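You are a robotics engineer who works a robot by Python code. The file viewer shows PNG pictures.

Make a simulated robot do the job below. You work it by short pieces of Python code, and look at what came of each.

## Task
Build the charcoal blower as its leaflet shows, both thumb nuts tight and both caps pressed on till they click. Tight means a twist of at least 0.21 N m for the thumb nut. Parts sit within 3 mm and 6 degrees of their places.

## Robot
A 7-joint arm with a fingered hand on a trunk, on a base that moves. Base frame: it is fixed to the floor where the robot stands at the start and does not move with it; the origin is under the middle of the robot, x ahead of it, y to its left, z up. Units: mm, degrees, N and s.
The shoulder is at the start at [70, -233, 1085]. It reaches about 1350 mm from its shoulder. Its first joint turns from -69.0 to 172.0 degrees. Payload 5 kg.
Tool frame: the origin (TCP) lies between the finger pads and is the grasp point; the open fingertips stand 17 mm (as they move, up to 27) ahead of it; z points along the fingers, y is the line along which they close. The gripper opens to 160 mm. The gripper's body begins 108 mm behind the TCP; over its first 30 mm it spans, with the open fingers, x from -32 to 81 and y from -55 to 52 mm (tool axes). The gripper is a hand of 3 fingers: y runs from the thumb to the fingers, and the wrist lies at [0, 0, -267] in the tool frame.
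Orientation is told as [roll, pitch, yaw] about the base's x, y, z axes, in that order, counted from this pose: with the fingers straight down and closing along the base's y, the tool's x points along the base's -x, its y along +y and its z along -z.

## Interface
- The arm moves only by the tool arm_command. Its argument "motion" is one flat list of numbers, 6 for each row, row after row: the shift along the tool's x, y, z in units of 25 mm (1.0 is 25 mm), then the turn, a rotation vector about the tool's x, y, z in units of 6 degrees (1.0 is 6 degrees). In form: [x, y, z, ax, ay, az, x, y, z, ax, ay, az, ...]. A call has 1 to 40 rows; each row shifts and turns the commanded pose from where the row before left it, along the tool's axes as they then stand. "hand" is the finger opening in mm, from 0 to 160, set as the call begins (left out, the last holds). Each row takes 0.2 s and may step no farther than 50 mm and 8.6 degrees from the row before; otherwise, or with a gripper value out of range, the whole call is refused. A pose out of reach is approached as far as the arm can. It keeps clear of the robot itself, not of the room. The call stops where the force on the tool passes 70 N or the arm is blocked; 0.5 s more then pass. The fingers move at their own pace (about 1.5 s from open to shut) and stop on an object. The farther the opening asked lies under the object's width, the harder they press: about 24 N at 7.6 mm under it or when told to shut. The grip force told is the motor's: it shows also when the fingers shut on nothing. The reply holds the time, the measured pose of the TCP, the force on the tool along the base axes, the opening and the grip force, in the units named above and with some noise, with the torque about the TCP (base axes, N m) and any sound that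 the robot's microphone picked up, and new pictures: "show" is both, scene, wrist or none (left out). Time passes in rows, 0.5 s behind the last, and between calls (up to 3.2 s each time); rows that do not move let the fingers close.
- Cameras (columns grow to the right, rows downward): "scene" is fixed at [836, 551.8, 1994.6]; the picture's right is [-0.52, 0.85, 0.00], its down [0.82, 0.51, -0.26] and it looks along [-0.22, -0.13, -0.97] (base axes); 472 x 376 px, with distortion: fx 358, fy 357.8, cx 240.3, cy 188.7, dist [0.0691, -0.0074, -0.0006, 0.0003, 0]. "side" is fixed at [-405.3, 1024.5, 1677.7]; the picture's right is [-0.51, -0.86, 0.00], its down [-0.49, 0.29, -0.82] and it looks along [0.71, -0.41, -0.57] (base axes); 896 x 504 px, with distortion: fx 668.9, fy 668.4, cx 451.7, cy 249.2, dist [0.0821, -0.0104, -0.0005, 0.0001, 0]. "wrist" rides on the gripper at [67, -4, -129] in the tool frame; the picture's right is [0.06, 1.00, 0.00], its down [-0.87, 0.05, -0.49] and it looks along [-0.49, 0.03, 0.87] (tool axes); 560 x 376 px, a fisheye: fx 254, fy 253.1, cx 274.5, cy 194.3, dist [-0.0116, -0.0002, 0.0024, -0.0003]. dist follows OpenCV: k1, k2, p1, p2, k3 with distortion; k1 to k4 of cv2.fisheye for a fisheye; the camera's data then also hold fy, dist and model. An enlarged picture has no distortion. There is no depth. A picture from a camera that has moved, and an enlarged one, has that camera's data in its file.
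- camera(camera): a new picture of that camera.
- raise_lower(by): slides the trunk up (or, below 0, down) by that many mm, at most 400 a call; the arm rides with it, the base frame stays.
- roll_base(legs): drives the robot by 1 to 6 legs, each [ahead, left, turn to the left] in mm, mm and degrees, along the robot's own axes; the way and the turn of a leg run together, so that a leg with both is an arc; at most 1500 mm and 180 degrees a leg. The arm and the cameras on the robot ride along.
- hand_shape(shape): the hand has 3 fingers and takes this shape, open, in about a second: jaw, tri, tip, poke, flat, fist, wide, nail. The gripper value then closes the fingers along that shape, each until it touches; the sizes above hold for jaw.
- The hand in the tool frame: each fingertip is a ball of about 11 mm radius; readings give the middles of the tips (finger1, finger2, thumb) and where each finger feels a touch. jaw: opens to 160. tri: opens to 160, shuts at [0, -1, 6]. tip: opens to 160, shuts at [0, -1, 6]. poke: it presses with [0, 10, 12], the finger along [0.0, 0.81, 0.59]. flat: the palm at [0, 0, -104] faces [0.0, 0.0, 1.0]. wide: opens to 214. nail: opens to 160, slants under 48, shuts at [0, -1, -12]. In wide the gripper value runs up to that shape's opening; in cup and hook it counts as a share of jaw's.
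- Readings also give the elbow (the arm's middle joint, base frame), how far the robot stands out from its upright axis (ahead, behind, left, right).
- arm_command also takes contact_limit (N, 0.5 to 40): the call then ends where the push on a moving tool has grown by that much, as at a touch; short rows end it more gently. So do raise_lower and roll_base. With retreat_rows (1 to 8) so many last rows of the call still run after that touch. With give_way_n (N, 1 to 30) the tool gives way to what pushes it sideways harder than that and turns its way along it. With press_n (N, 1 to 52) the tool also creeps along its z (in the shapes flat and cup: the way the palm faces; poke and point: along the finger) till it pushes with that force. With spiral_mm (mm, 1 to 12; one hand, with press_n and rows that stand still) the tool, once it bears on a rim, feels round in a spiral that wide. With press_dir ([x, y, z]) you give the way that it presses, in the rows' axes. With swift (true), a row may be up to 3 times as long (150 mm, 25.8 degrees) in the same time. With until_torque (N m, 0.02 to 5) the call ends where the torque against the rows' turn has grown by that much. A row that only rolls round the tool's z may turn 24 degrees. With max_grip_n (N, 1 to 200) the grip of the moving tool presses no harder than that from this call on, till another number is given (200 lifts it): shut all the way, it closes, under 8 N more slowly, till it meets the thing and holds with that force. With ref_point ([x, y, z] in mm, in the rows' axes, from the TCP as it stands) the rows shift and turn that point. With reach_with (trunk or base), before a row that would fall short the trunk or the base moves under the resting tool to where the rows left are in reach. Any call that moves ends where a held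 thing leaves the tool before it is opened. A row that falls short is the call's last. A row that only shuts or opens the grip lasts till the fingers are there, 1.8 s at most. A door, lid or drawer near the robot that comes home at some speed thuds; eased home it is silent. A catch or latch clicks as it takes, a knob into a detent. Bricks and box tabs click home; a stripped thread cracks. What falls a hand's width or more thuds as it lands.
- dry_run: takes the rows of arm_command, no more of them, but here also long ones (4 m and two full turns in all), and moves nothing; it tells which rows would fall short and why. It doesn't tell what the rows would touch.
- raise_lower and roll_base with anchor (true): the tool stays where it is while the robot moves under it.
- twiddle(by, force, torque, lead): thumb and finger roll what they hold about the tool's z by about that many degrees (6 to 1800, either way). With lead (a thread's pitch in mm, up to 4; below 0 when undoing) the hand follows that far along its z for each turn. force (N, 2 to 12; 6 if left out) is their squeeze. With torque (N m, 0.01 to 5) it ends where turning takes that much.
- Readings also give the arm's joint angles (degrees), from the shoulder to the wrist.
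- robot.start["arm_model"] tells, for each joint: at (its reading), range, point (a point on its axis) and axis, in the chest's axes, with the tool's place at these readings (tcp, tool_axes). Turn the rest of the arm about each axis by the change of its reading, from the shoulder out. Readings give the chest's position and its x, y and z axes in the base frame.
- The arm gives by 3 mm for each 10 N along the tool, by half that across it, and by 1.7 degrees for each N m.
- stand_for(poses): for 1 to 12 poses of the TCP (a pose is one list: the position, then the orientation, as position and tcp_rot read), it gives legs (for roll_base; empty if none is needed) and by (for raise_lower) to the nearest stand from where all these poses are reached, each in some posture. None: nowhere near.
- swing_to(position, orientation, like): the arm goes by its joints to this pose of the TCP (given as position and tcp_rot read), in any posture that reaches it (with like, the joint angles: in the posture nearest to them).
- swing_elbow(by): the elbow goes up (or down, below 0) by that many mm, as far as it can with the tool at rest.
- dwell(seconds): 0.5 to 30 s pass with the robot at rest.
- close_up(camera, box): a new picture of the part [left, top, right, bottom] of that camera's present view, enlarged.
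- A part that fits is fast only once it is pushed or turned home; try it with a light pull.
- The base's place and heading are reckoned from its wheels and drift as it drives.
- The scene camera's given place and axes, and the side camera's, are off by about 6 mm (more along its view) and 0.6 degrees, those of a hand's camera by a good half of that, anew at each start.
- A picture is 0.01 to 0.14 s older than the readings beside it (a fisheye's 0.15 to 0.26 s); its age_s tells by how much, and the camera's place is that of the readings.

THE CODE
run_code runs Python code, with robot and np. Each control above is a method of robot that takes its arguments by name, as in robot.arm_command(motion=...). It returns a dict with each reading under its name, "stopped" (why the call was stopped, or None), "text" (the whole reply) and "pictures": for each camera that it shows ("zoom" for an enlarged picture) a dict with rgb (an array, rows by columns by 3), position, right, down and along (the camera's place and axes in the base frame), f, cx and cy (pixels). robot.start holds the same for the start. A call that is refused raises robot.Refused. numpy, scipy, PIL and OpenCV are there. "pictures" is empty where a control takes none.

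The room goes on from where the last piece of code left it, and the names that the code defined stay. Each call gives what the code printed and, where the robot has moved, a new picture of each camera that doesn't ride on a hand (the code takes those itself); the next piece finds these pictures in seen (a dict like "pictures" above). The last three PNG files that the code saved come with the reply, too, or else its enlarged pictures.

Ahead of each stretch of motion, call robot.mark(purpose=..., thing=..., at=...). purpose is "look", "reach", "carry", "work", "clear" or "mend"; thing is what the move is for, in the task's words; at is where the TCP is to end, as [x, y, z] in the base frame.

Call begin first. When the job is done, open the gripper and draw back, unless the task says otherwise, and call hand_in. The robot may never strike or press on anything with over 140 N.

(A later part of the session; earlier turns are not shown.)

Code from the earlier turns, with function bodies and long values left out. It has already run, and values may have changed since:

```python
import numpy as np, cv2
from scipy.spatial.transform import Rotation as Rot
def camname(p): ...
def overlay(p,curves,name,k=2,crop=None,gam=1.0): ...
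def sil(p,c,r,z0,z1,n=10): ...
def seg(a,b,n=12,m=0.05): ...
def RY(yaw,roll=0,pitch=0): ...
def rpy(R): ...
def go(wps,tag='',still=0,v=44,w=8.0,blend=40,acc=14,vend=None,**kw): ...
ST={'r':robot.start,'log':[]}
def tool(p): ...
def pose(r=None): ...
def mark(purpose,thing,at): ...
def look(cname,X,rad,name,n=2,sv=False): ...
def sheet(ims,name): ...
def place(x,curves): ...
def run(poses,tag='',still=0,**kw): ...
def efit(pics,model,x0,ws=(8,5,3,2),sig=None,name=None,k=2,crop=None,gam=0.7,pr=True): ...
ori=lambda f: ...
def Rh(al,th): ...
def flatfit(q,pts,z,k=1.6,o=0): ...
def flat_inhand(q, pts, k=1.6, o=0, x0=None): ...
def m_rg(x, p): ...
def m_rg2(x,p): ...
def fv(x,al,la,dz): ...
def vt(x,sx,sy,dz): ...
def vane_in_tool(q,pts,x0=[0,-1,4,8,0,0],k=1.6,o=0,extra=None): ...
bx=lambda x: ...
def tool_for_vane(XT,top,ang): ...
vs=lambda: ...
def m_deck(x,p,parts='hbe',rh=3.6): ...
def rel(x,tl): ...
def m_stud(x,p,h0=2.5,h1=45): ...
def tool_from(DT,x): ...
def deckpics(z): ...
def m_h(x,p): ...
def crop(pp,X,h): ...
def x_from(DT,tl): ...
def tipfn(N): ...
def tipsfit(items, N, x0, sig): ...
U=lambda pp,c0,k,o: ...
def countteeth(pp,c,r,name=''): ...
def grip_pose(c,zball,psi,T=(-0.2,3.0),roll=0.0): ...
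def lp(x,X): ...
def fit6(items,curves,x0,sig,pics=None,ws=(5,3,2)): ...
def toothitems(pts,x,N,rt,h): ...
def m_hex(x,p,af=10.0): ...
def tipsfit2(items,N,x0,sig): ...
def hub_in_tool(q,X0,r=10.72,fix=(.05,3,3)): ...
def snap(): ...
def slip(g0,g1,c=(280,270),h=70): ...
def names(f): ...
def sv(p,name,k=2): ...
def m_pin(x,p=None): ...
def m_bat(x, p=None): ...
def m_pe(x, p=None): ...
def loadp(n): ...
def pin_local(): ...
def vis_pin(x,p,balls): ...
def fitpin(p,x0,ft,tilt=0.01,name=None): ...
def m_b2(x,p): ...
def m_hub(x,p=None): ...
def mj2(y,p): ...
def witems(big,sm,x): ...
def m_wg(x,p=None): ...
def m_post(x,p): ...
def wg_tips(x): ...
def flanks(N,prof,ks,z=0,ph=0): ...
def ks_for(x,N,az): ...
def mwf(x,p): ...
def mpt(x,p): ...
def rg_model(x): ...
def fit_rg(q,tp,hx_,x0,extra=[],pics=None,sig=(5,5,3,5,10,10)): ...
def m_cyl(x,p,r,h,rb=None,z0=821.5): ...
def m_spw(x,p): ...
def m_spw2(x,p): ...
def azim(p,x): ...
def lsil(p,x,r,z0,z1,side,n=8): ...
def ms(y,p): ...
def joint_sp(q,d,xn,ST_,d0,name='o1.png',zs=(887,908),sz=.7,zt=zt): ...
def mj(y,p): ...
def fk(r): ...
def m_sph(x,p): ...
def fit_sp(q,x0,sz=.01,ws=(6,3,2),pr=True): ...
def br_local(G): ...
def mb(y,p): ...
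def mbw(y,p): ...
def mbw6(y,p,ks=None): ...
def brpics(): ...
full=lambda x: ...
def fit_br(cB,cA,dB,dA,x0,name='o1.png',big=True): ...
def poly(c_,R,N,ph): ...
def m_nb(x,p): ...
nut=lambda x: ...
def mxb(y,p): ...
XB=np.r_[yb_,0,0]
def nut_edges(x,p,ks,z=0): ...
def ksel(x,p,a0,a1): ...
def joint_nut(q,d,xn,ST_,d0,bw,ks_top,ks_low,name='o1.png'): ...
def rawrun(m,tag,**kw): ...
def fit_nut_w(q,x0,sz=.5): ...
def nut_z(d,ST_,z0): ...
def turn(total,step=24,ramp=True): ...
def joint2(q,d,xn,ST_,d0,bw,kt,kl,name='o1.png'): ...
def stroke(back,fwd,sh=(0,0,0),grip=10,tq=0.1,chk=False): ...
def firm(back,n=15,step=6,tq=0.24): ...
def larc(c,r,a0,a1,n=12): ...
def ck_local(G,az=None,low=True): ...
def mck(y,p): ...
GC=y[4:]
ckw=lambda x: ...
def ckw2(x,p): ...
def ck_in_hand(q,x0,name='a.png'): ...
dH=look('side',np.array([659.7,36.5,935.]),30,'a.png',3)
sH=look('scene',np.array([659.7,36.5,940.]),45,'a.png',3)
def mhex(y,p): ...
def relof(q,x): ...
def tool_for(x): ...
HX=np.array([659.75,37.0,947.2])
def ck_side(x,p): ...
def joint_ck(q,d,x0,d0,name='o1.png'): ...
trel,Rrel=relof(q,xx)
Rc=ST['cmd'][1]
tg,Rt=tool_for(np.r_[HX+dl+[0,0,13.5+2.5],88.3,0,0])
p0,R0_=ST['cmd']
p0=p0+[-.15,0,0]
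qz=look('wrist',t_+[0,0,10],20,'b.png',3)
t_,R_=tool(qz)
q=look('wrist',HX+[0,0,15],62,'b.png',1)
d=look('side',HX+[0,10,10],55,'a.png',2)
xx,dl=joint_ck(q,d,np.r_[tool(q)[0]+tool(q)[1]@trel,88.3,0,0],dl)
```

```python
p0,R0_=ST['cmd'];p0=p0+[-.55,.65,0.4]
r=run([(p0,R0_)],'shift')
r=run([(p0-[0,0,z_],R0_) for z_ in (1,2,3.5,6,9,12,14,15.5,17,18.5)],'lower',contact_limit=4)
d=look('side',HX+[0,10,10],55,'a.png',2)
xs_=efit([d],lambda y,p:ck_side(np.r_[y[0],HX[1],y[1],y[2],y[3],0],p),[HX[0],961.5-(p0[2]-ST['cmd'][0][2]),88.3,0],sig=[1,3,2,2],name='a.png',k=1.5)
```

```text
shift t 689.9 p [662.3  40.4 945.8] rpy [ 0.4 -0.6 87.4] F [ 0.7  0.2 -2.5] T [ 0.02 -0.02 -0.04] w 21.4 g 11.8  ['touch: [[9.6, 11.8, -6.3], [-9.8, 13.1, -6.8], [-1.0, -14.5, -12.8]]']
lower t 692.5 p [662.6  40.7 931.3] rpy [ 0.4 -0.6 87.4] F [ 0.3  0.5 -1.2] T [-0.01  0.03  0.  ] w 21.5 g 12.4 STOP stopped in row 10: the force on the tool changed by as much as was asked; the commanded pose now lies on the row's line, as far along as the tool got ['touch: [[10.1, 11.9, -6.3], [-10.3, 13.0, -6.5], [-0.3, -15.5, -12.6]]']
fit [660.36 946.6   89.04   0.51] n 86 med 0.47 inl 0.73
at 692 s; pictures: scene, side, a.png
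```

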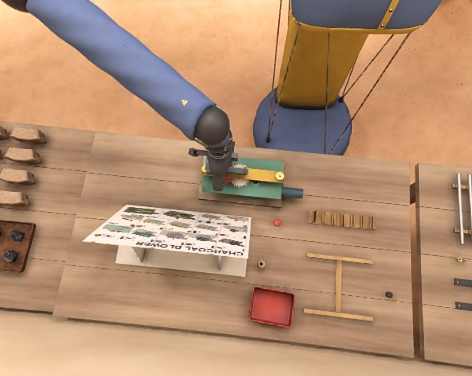

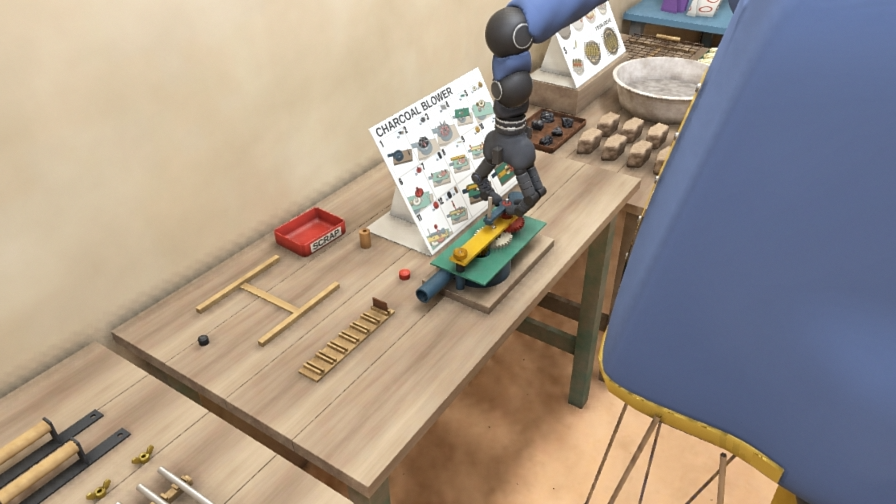

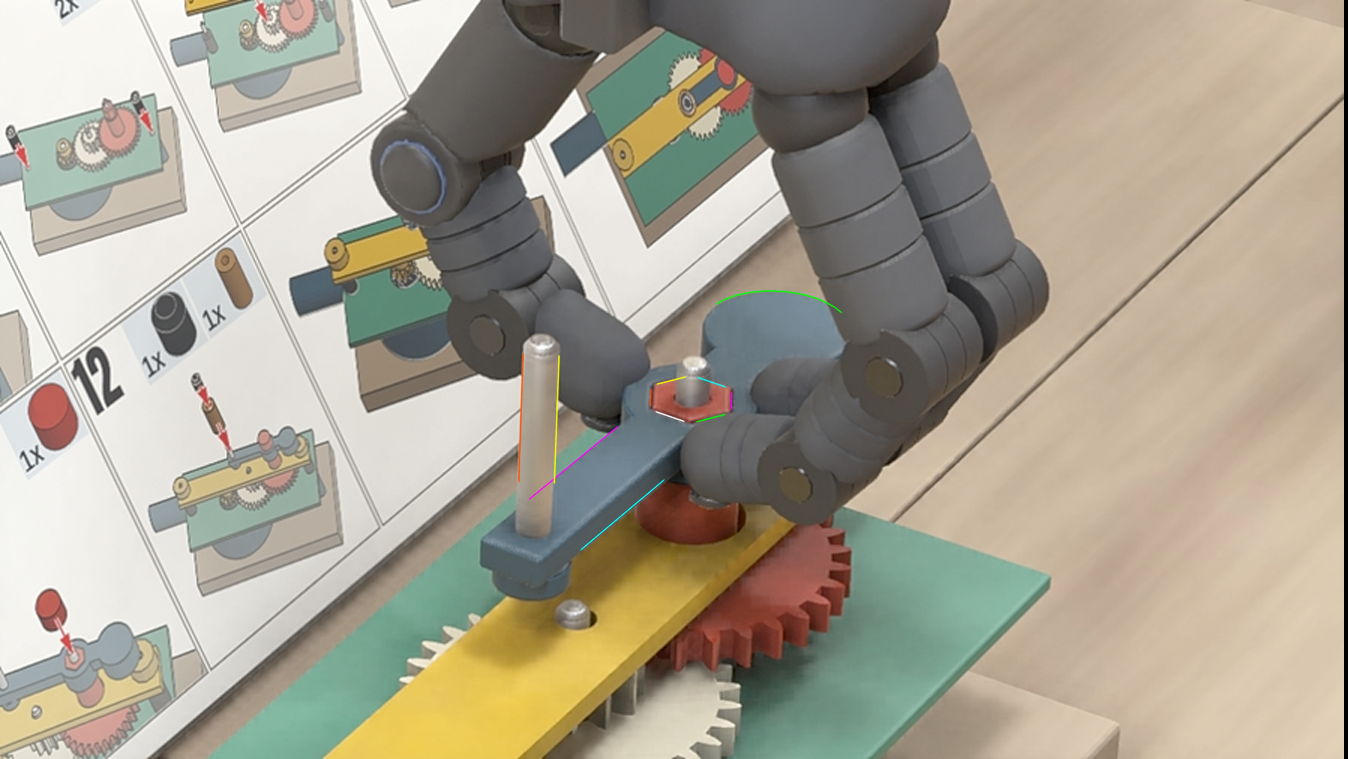

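```python
P={}
for nm,X in dict(red=[789.4,227.7,830],wood=[930.2,184.9,842],black=[977,585.9,830]).items():
    P[nm]=(look('side',np.array(X,float),25,'a.png',3),look('scene',np.array(X,float),35,'a.png',3))
ims=[]
for nm,X in dict(red=[789.4,227.7,830],wood=[930.2,184.9,842],black=[977,585.9,830]).items():
    ims+=[overlay(P[nm][0],[],None,2.4,crop(P[nm][0],np.array(X,float),90),.7),overlay(P[nm][1],[],None,2.4,crop(P[nm][1],np.array(X,float),90),.7)]
sheet(ims[:4],'a.png');sheet(ims[4:],'b.png')
```

```text
at 692 s; pictures: a.png, b.png
```

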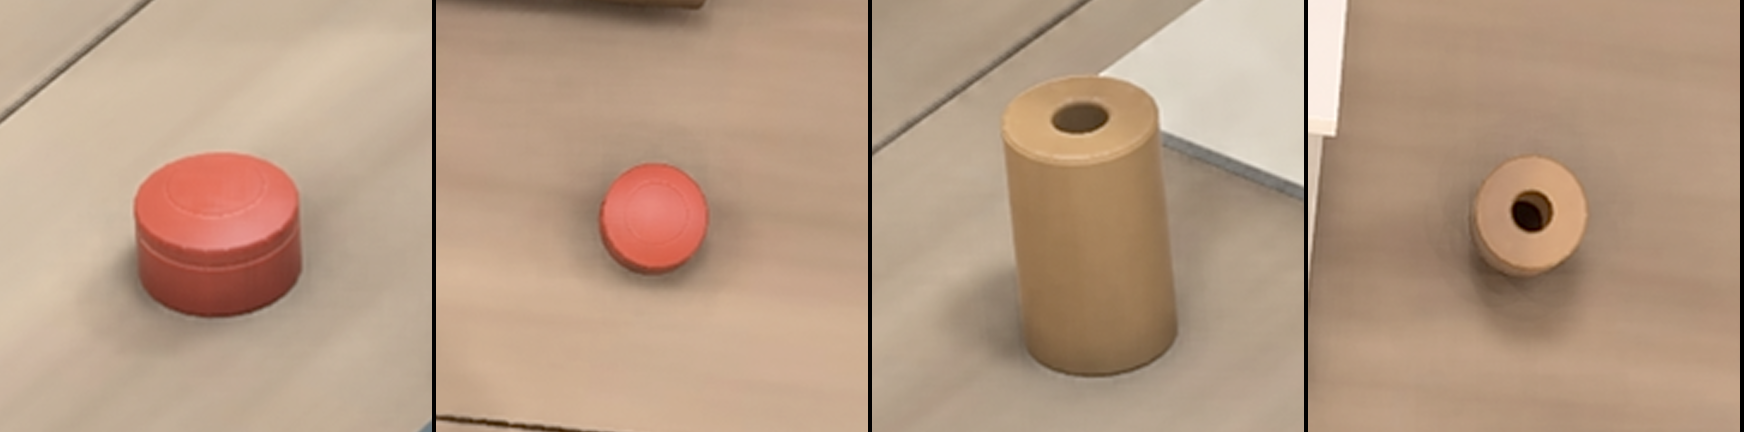

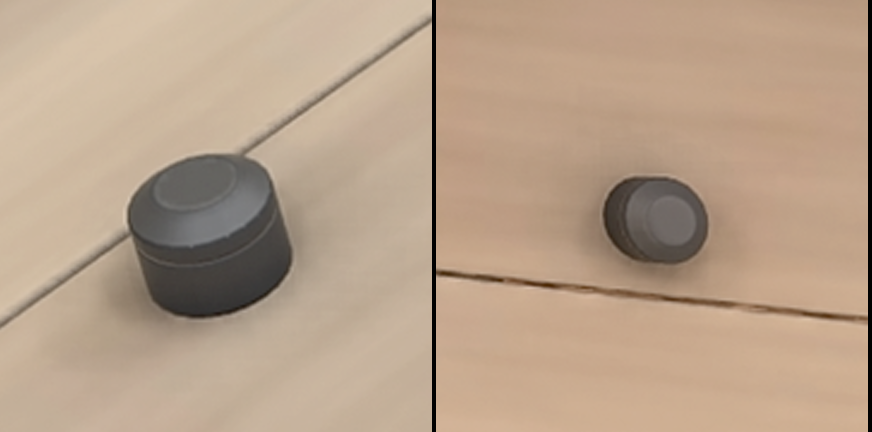

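```python
def cap_curves(x,G,p,low=(-60,60),rim=(0,360),top=True,sil_=True):
    r_,h,r2,ht=G;az=azim(p,x)
    L=[larc([0,0,0],r_,az+rim[0],az+rim[1],36)]
    if top: L.append(larc([0,0,ht],r2,0,360,24))
    if low: L.append(larc([0,0,-h],r_,az+low[0],az+low[1],14))
    if sil_:
        n_=np.array([-np.sin(np.radians(az)),np.cos(np.radians(az)),0]);L+=[seg([0,0,-1]+s*r_*n_,[0,0,-h+1]+s*r_*n_,6,0) for s in(1,-1)]
    return place(x,L)
FIT={}
for nm,x0 in dict(red=[789.4,227.7,833,11.5,11.5,6.5,1.8],black=[977,585.9,833.5,9.3,12,5,2.5],wood=[930.2,184.9,860.9,11.5,39.4,4.5,0]).items():
    FIT[nm]=efit(list(P[nm]),lambda y,p:cap_curves(np.r_[y[:3],0,0,0],y[3:],p,sil_=camname(p)=='side'),x0,sig=[2,2,2,1,2,1,1],ws=(8,5,3,2),name=nm+'.png',k=3,crop=[crop(p_,np.array(x0[:3])-[0,0,x0[4]/2],80) for p_ in P[nm]])
```

```text
fit [789.56 228.09 833.4   11.76  12.18   7.72   3.31] n 156 med 0.31 inl 0.94
fit [977.35 587.31 834.19   8.75  12.19   5.05   2.93] n 156 med 0.44 inl 0.84
fit [929.99 185.15 860.45  11.69  39.63   4.23   0.47] n 160 med 0.28 inl 0.92
at 692 s; pictures: red.png, black.png, wood.png
```

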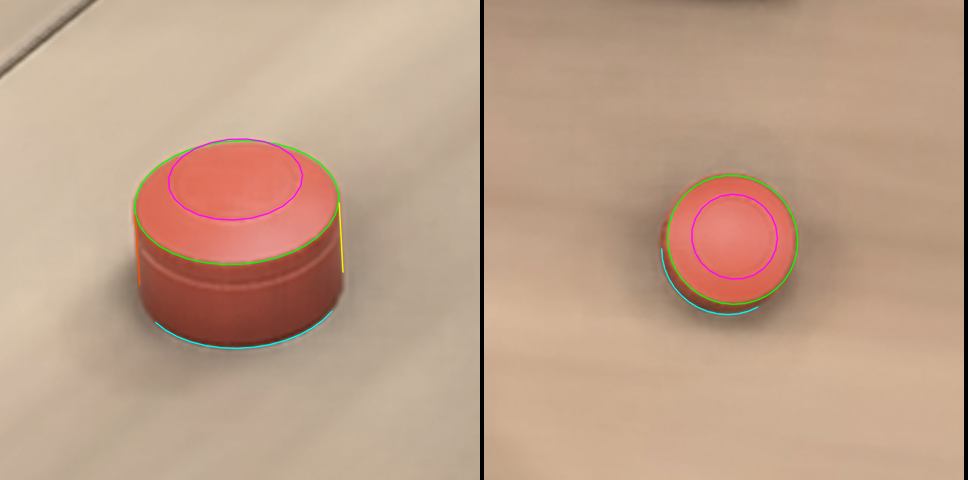

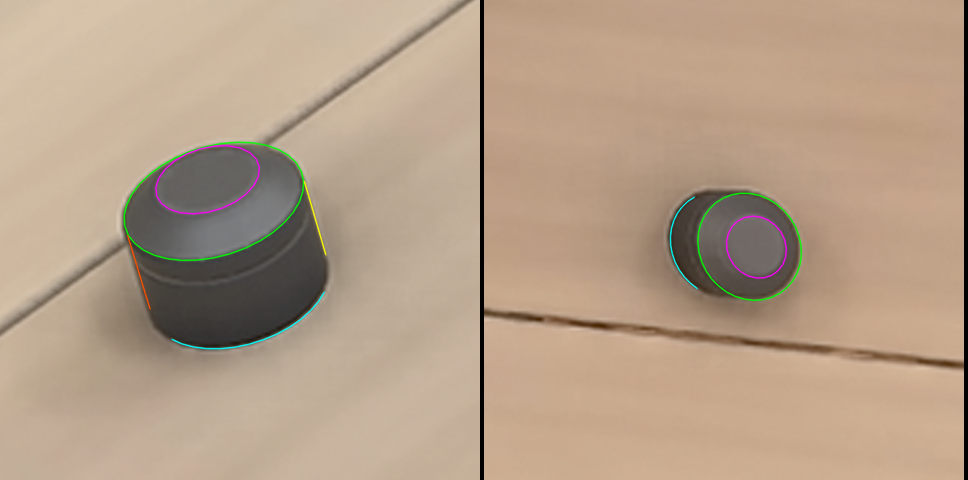

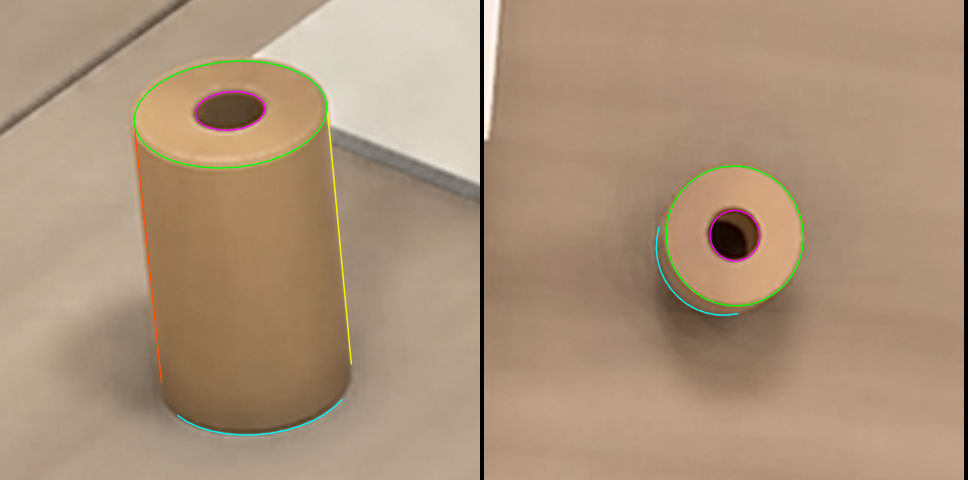

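```python
def RTL(psi,a=0): return RY(psi)@Rot.from_euler('x',-a,degrees=True).as_matrix()
def resync(n=3,qs=()):
    P_=[pose(r_) for r_ in ST['log'][-n:]]+[tool(q_) for q_ in qs]
    return np.mean([a for a,b in P_],0),Rot.from_matrix([b for a,b in P_]).mean().as_matrix()
p0,R0_=ST['cmd'];mark('clear','crank',p0+[0,0,80])
r=run([],'open',still=1,hand=36)
p1,R1=resync(2);print(p1,rpy(R1),p0,rpy(R0_));ST['cmd']=(p1,R1)
GR=FIT['red'][3:].copy();GR[2:]=[7.2,1.8];XR=FIT['red'][:3]
Rg=RTL(35,1);hv=XR+[.8,2.7,-1]-Rg@np.array([0,1.5,-13.4])+[0,0,21]
mark('reach','red cap',hv-[0,0,21])
r=go([(p1+[0,0,85],RY(87)),(np.array([785,238,1005.]),RY(40)),(hv+[0,0,50],Rg),(hv,Rg)],'to cap',still=2,blend=28)
q=look('wrist',XR+[0,2,0],45,'b.png',1)
def cap_w(q,x0,G,name='a.png',sz=1.5):
    y=efit([q],lambda y,p:cap_curves(np.r_[y,0,0,0],G,p,low=(-35,35),top=False,sil_=False),x0,sig=[3,3,sz],ws=(12,6,4,2),name=name,k=1.5)
    t_,R_=tool(q);print(t_,((y-t_)@R_).round(2));return y
y=cap_w(q,XR+[.8,2.7,-1],GR)
```

```text
open t 693.8 p [662.5  40.8 931.5] rpy [ 0.4 -0.6 87.4] F [-0.7  0.1 -0.1] T [-0.02  0.02 -0.02] w 35.0 g 0.1  ['mean force: [0.05, -0.01, -0.21]']
[662.5628014   40.73951658 931.4       ] [ 0.4 -0.6 87.4] [662.09374625  38.87351044 931.80346225] [ 0.11345551 -0.26658382 87.39199903]
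to cap t 697.2 p [790.3 228.7 840.7] rpy [ 0.8 -0.1 35.1] F [-0.3 -0.1  0.6] T [-0.   -0.03  0.  ] w 34.9 g 0.0  ['mean force: [-0.07, -0.16, -0.22]']
fit [790.46 229.45 832.43] n 50 med 0.56 inl 0.78
[791.1482414  227.14527233 839.88931963] [-0.75  2.18  7.49]
at 697 s; pictures: scene, side, a.png
```

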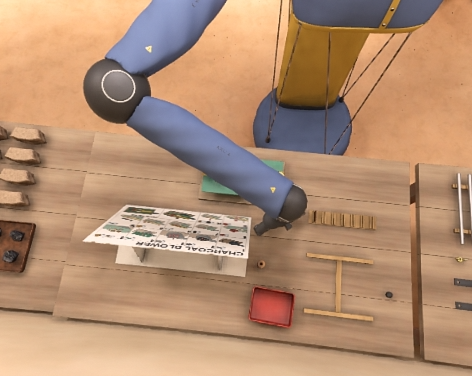

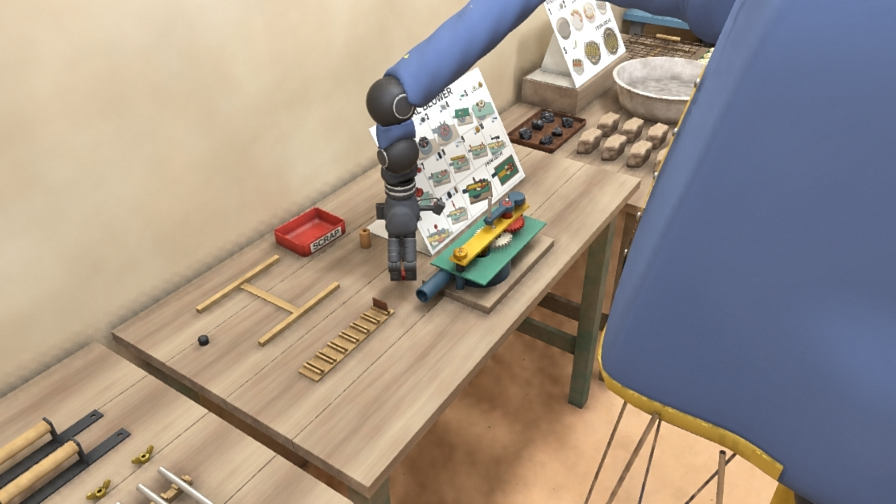

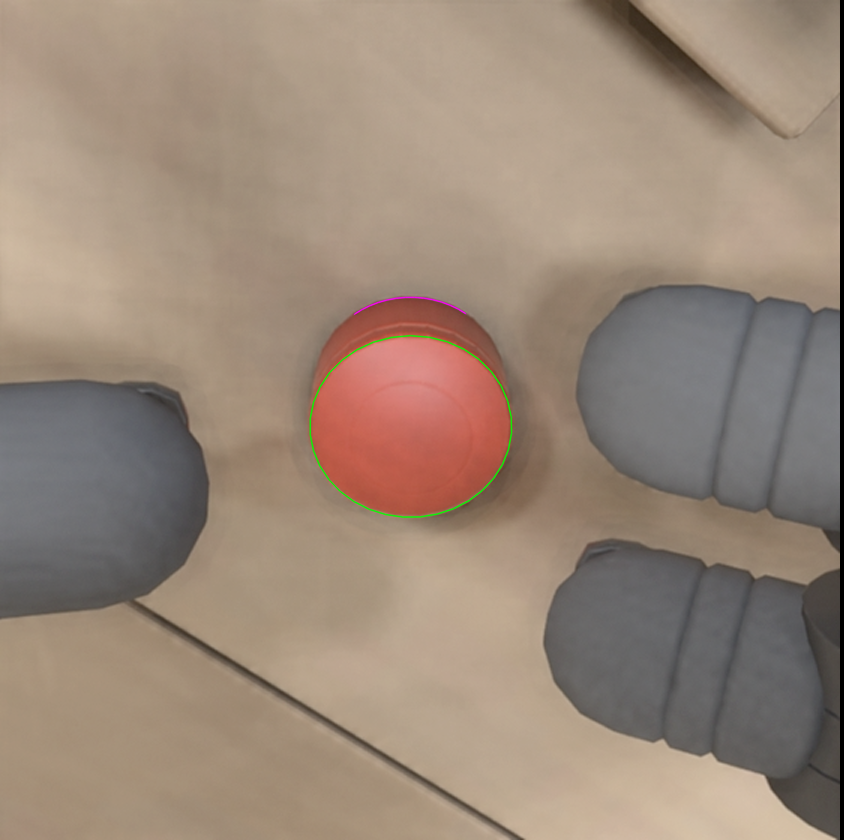

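```python
t_,R_=tool(q);ST['cmd']=(t_,ST['cmd'][1])
tg=y-Rg@np.array([0,1.7,-13.4]);print(tg)
r=run([(tg+[0,0,12],Rg),(tg+[0,0,5],Rg)],'down')
r=run([(tg+[0,0,z_],Rg) for z_ in (3,1.5,0,-1,-2,-3)],'touch',contact_limit=2)
q=look('wrist',XR+[0,2,0],45,'b.png',1);y=cap_w(q,y,GR,'b.png')
p0,R0_=ST['cmd']
r=run([(p0+[0,0,.5],R0_)],'close',still=2,hand=0,max_grip_n=6)
mark('carry','red cap',[661,40,946])
r=run([(p0+[0,0,3],R0_),(p0+[0,0,9],R0_)],'lift',still=2)
q=look('wrist',XR+[0,2,9],45,'a.png',1);overlay(q,[],'a.png',1.5);print(r['fingertips'])
```

```text
[791.30200874 228.24550774 818.99743565]
down t 697.9 p [791.7 230.3 824.4] rpy [ 0.8  0.1 35. ] F [0.1 0.4 0.1] T [-0.03 -0.01 -0.01] w 34.9 g 0.0  []
touch t 699.4 p [792.4 230.3 819.1] rpy [ 0.7 -0.1 35.1] F [-0.   0.4  0.8] T [-0.02 -0.01  0.01] w 35.4 g 0.0 STOP stopped in row 5: the force on the tool changed by as much as was asked; the commanded pose now lies on the row's line, as far along as the tool got ['touch: [-, -, [-0.5, -30.5, -0.6]]']
fit [790.09 231.34 832.8 ] n 50 med 0.63 inl 0.76
[791.11263739 230.03099094 819.21589466] [  0.07   1.82 -13.57]
close t 701.3 p [792.2 230.3 819.6] rpy [ 0.9 -0.1 35.2] F [-0.3  1.   0.7] T [-0.03 -0.01  0.02] w 13.4 g 5.8  ['mean force: [0.11, -0.14, 0.39]', 'touch: [[8.6, 9.6, -8.9], [-8.9, 8.9, -12.0], [-0.1, -11.2, -12.6]]']
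lift t 702.2 p [789.9 230.3 828. ] rpy [ 0.9 -0.1 35.2] F [0.2 0.  0.5] T [ 0.02 -0.01  0.  ] w 12.7 g 6.1  ['mean force: [-0.09, 0.0, 0.28]', 'touch: [[8.8, 9.3, -8.7], [-8.9, 8.5, -12.0], [0.5, -11.2, -12.5]]']
[[15.4, 15.3, -12.0], [-14.8, 16.0, -11.9], [-0.3, -21.1, -13.4]]
at 702 s; pictures: scene, side, b.png, a.png
```

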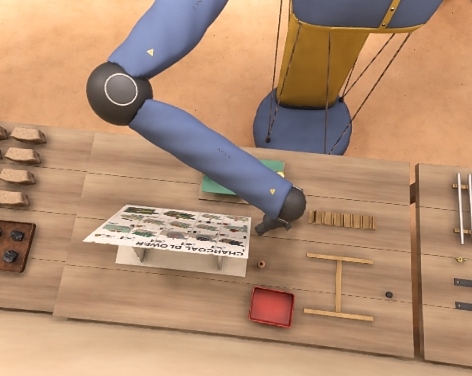

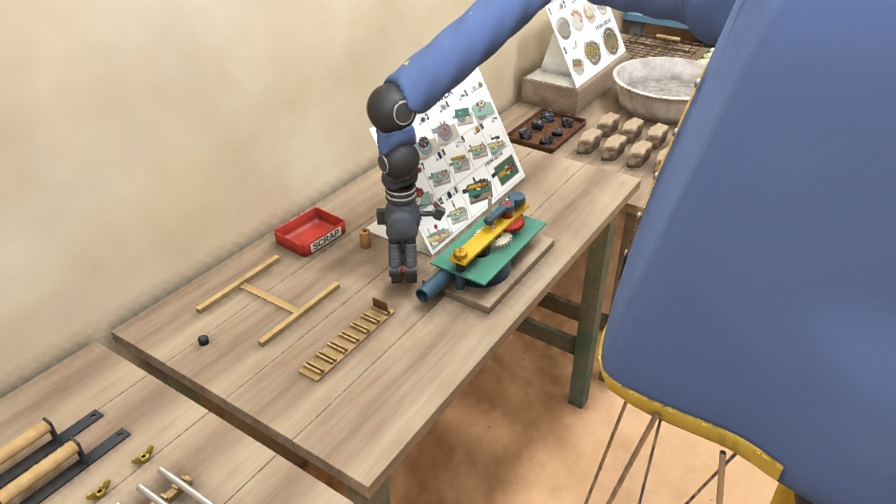

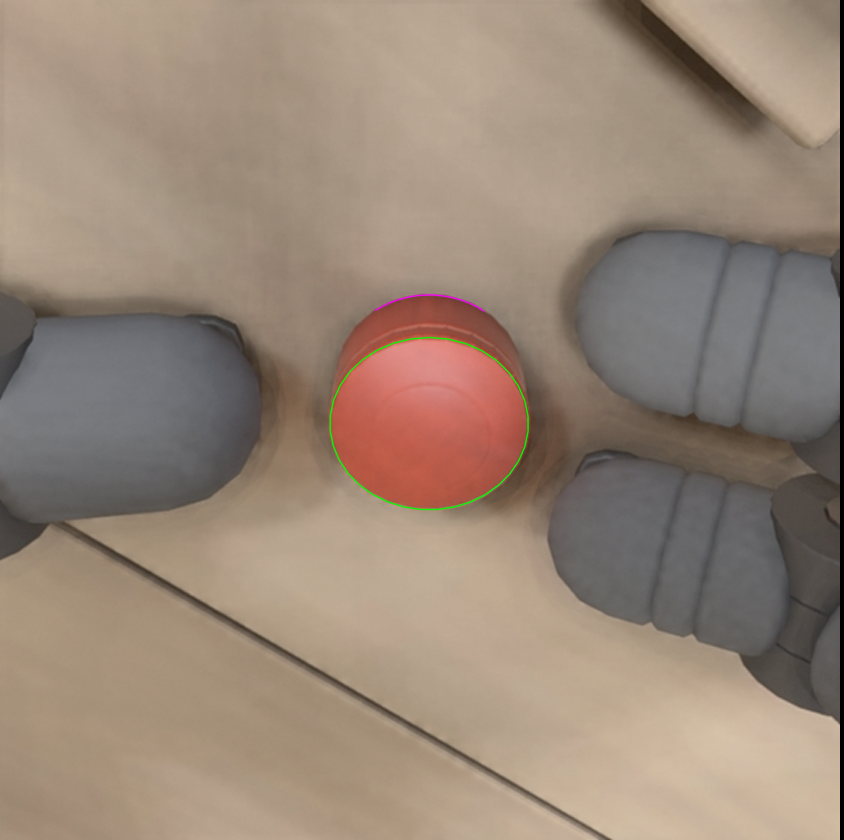

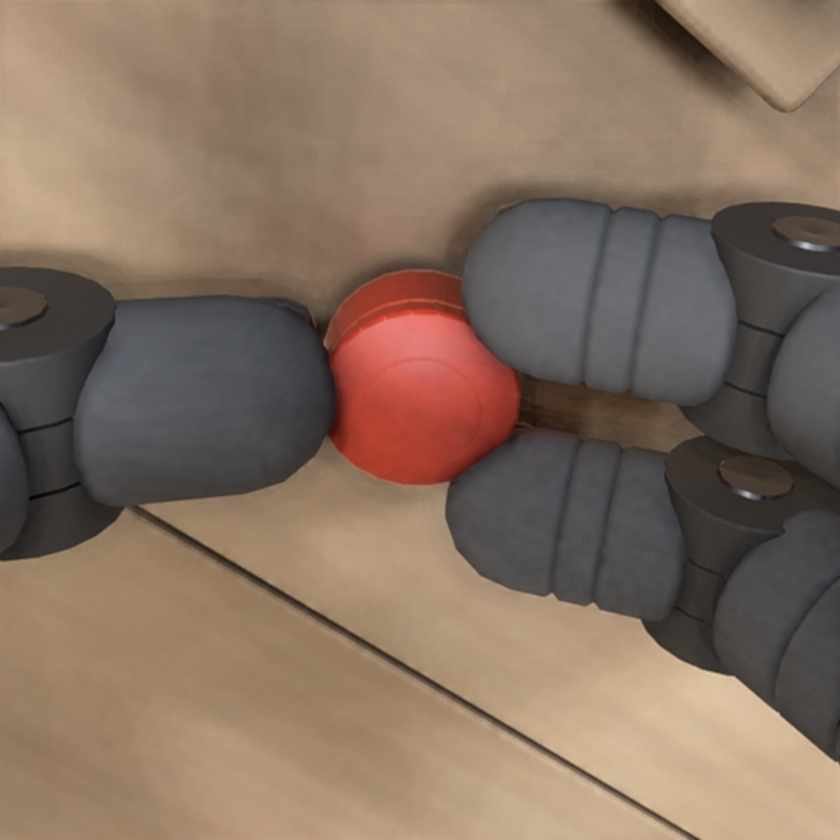

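```python
def capw_curves(x,G,p):
    r_,h,r2,ht=G;az=azim(p,x)
    return place(x,[larc([0,0,0],r_,az-60,az+15,14),larc([0,0,0],r_,az+165,az+235,14),larc([0,0,-h],r_,az-50,az+20,14),larc([0,0,0],r_,az+75,az+92,4)])
t_,R_=tool(q)
xr=efit([q],lambda y,p:capw_curves(np.r_[y[:3],0,y[3:]],GR,p),np.r_[t_+R_@np.array([0,1.3,-13.2]),0,0],sig=[2,2,1,3,3],ws=(10,6,4,2),name='b.png',k=1.5)
trel,Rrel=relof(q,np.r_[xr[:3],0,xr[3:]]);print(trel,Rrel[:,2])
dP=look('side',np.array([660,60,960.]),42,'a.png',3)
def m_post(y,p):
    x=np.r_[y[:2],946.5,y[3],0,0]
    c=np.array([y[0],y[1],y[2]])
    return ck_side(x,p)+sil(p,c,4,949,954,6)
yp=efit([dP],lambda y,p:ck_side(np.r_[y,0,0],p),[659.9,37.4,946.5,88.5],sig=[1,1,.5,2],name='a.png',k=1.6)
```

```text
fit [789.94 228.45 840.52   0.24   2.08] n 38 med 0.68 inl 0.74
[ -0.41190879  -0.21615059 -12.94885224] [-0.0288666  -0.01007314 -0.99953252]
fit [660.09  37.23 946.51  88.7 ] n 88 med 0.7 inl 0.76
at 702 s; pictures: b.png, a.png
```

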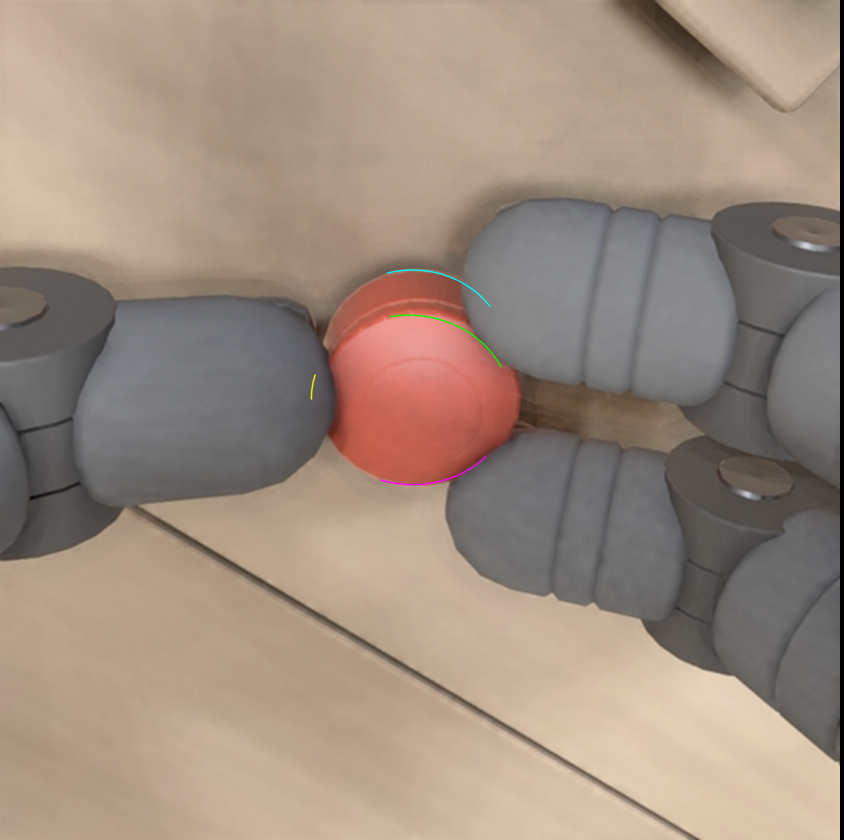

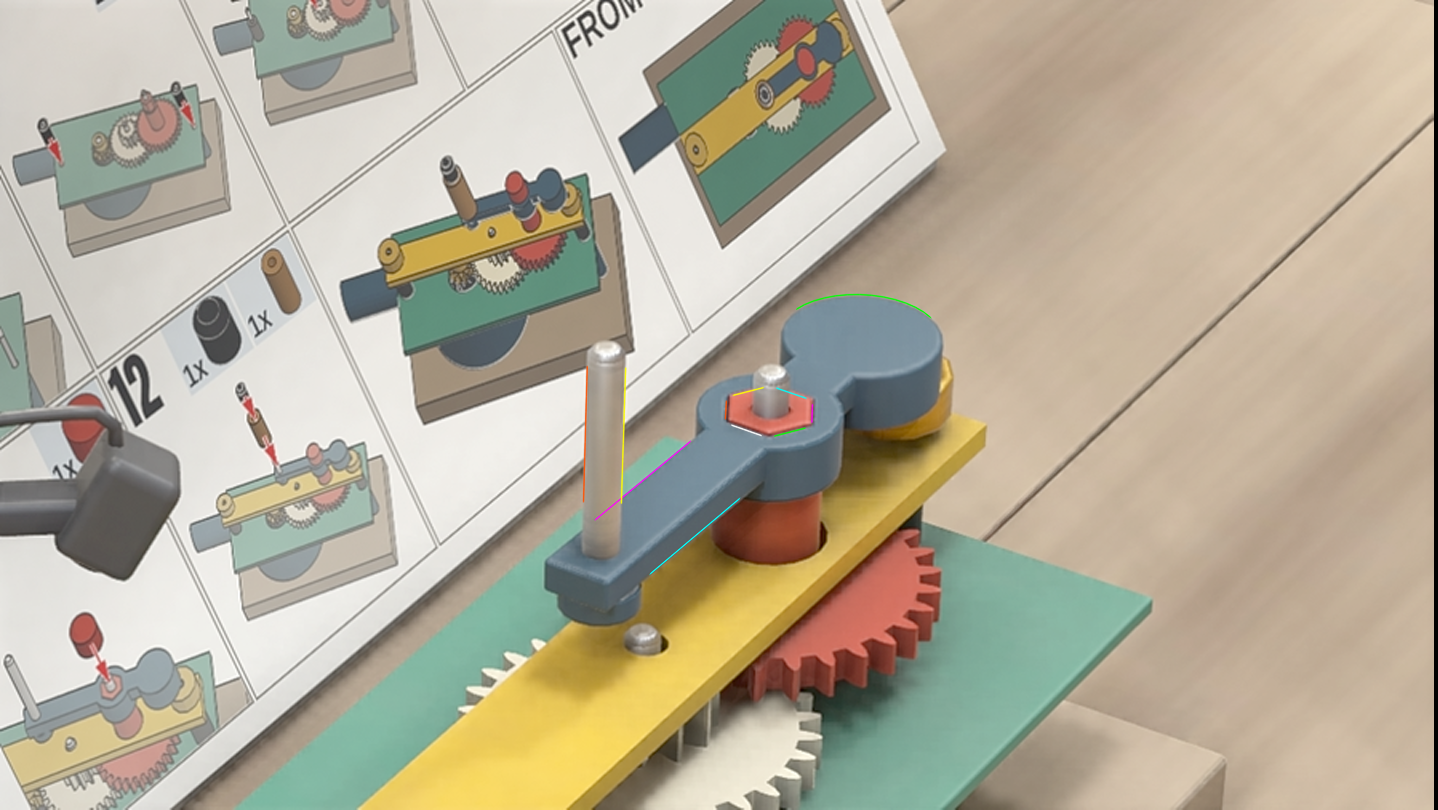

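```python
def capw_curves(x,G,p):
    r_,h,r2,ht=G;az=azim(p,x)
    return place(x,[larc([0,0,0],r_,az-22,az+52,14),larc([0,0,0],r_,az+130,az+198,14),larc([0,0,-h],r_,az-22,az+52,14),larc([0,0,0],r_,az-102,az-82,5)])
xr=efit([q],lambda y,p:capw_curves(np.r_[y[:3],0,y[3:]],GR,p),np.r_[t_+R_@np.array([0,1.0,-13.2]),0,0],sig=[2,2,1,3,3],ws=(10,6,4,2),name='b.png',k=1.5)
trel,Rrel=relof(q,np.r_[xr[:3],0,xr[3:]]);print(trel,Rrel[:,2])
PTn=np.array([659.8,37.1,956.7])
Rt=RTL(105,1);tg=PTn+[1.4,1.6,-.7+12+4]-Rt@trel;print(tg)
ST['cmd']=resync(1,[q])
r=go([(np.array([785,228,1012.]),RY(45)),(tg+[8,0,62],Rt),(tg+[0,0,20],Rt),(tg,Rt)],'carry',still=2,v=42,blend=25,acc=12)
d=look('side',PTn+[0,0,5],40,'a.png',2);q=look('wrist',PTn+[0,0,5],55,'b.png',1)
overlay(d,[],'a.png',1.5);overlay(q,[],'c.png',1.5)
```

```text
fit [788.86 229.05 841.26  -2.25   0.28] n 47 med 0.24 inl 0.98
[  0.12933903   0.9069611  -13.67534923] [-0.02812593  0.04345192 -0.99865953]
[661.81191297  38.9978632  958.31090493]
carry t 706.4 p [663.   40.  959.2] rpy [  1.1   0.  104.8] F [ 0.1  0.3 -0.5] T [-0.05  0.01 -0.01] w 12.6 g 6.0  ['mean force: [-0.23, -0.47, 0.0]', 'touch: [[7.8, 9.2, -9.1], [-8.8, 8.8, -11.1], [0.5, -11.0, -13.7]]']
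at 706 s; pictures: scene, side, b.png, a.png, c.png
```

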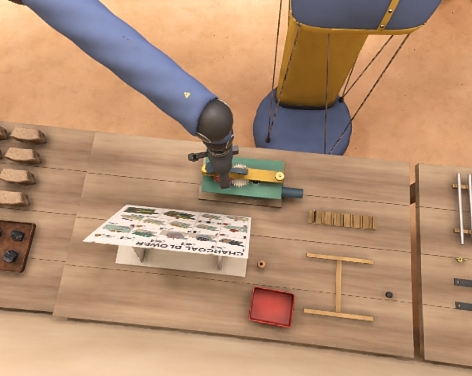

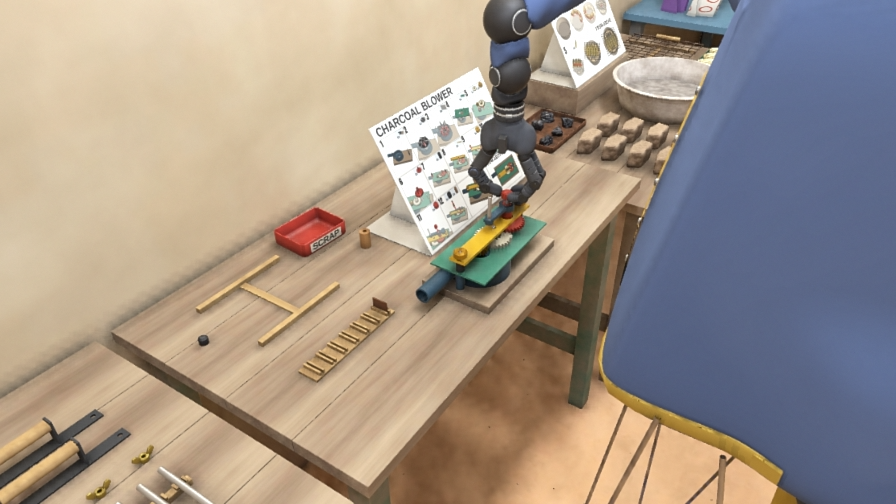

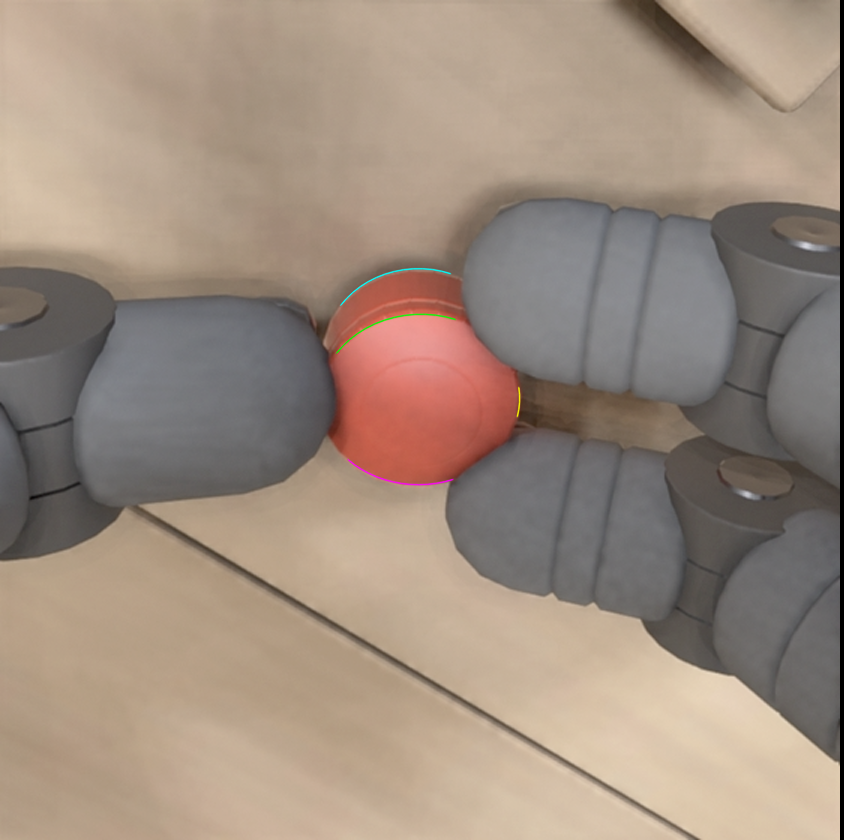

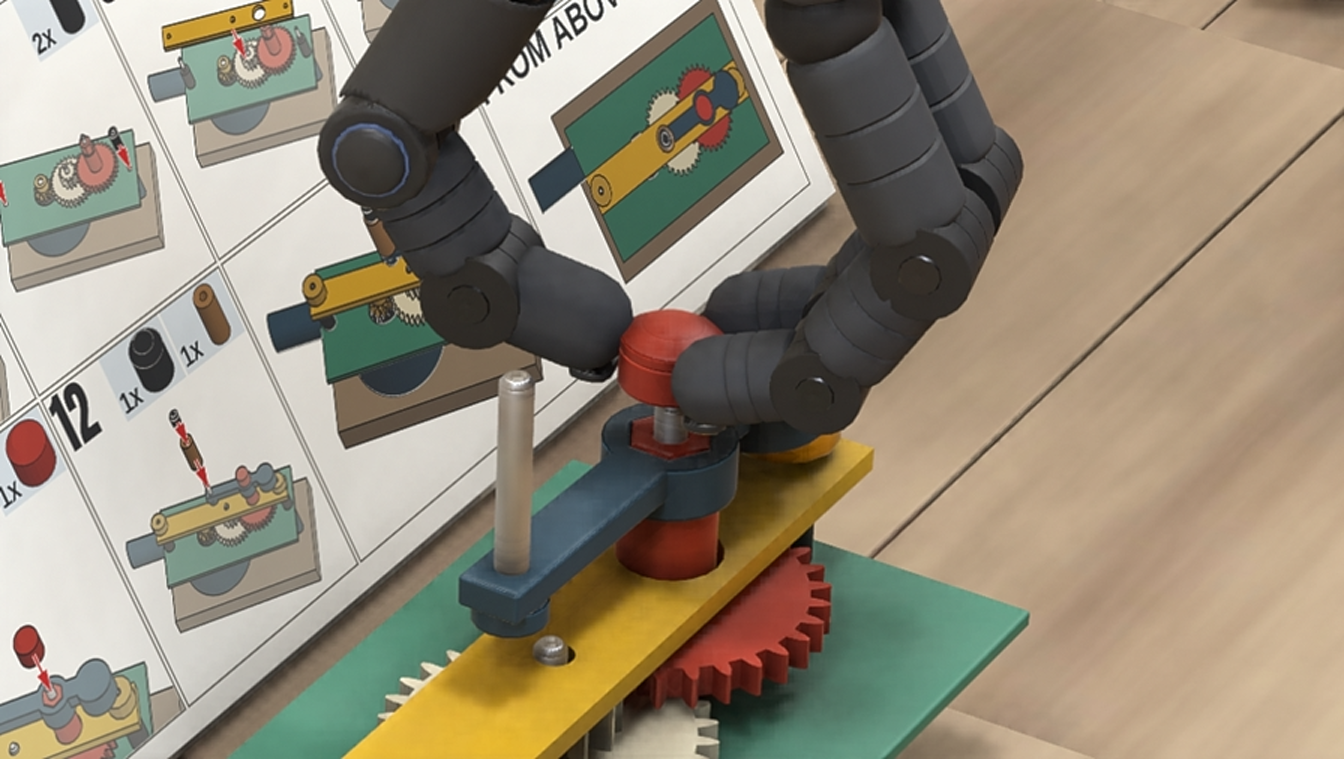

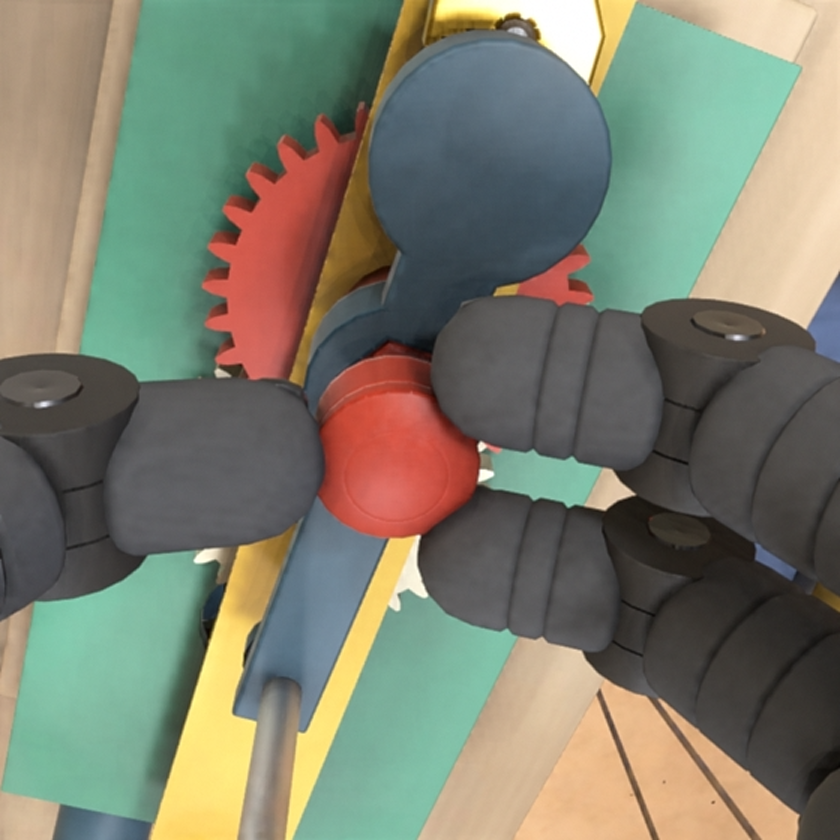

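```python
def m_post(y,p):
    c=np.array([y[0],y[1],0.]);x=np.r_[y[0],y[1],0,0,0,0];az=azim(p,np.r_[y[0],y[1],950,0,0,0])
    L=sil(p,np.r_[y[:2],950],y[3],948.5,953.5,6) if camname(p)=='side' else sil(p,np.r_[y[:2],950],y[3],948,954,4)+[larc([y[0],y[1],y[2]-2.2],y[3]-.1,az+100,az+260,14)]
    if camname(p)=='side': L=L+[larc([y[0],y[1],y[2]-.1],2.4,az+140,az+220,6)]
    return L
ypost=efit([dH,dP,sH],m_post,[659.8,37.1,956.7,3.9],sig=[1,1,1,.3],ws=(5,3,2),name='b.png',k=4,crop=[crop(p_,PTn-[0,0,4],55) for p_ in (dH,dP,sH)])
XK=np.r_[yp,0,0]
def caps_curves(x,G,p):
    r_,h,r2,ht=G;az=azim(p,x);n_=np.array([-np.sin(np.radians(az)),np.cos(np.radians(az)),0])
    return place(x,[larc([0,0,0],r_,az-75,az+0,12),larc([0,0,-h],r_,az-80,az+10,14),larc([0,0,0],r_,az+115,az+150,6),larc([0,0,0],r_,az+215,az+270,8),seg([0,0,-1]-r_*n_,[0,0,-h+1]-r_*n_,6,0)])
def joint_cap(q,d,x0,d0,G,T,wmodel,name='o1.png',hb=12.):
    def mj(y,p):
        xx=np.r_[y[:3],0,y[3:5]]
        if camname(p)=='wrist': return capw_curves(xx,G,p)+wmodel(y[5:8],p)
        xx[:3]-=y[5:8];return caps_curves(xx,G,p)
    y=efit([q,d],mj,np.r_[x0[:3],x0[4:6],d0],ws=(10,6,3,2),sig=[2,2,1,2,2,3,3,1],name=name,k=1.8,crop=[(90,0,450,560),crop(d,T+[0,0,8],130)])
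    xx=np.r_[y[:3],0,y[3:5]];b=place(xx,[np.array([[0,0,-hb]])])[0][0]
    print('bottom-target',(b-T-y[5:8]).round(2),'rim-target',(xx[:3]-T-y[5:8]).round(2));return xx,y[5:8]
def wm(dl,p):
    x=XK+np.r_[dl,0,0,0]
    return place(x,[larc([-GC[2],0,0],GC[3],45,315,30),seg([40,GC[4],0],[74,GC[4],0],10,0),seg([GC[5],-6,0],[GC[5],6,0],6,0)])+place(XB+np.r_[dl+[-.2,0,0],0,0,0],[seg([10,18,0],[85,18,0],14,0),seg([-122,18,0],[-112,18,0],4,0)])
t_,R_=tool(q);PTn=ypost[:3].copy()
xx,dl=joint_cap(q,d,np.r_[t_+R_@trel,0,0,0],[1.4,1.6,-.7],GR,PTn,wm)
```

```text
fit [659.94  37.03 956.94   3.86] n 58 med 0.28 inl 0.78
fit [662.97  38.24 972.49   2.28  -1.64   2.19   2.13  -0.07] n 138 med 0.29 inl 0.82
bottom-target [ 1.18 -0.44  3.63] rim-target [ 0.83 -0.92 15.62]
at 706 s; pictures: b.png, o1.png
```

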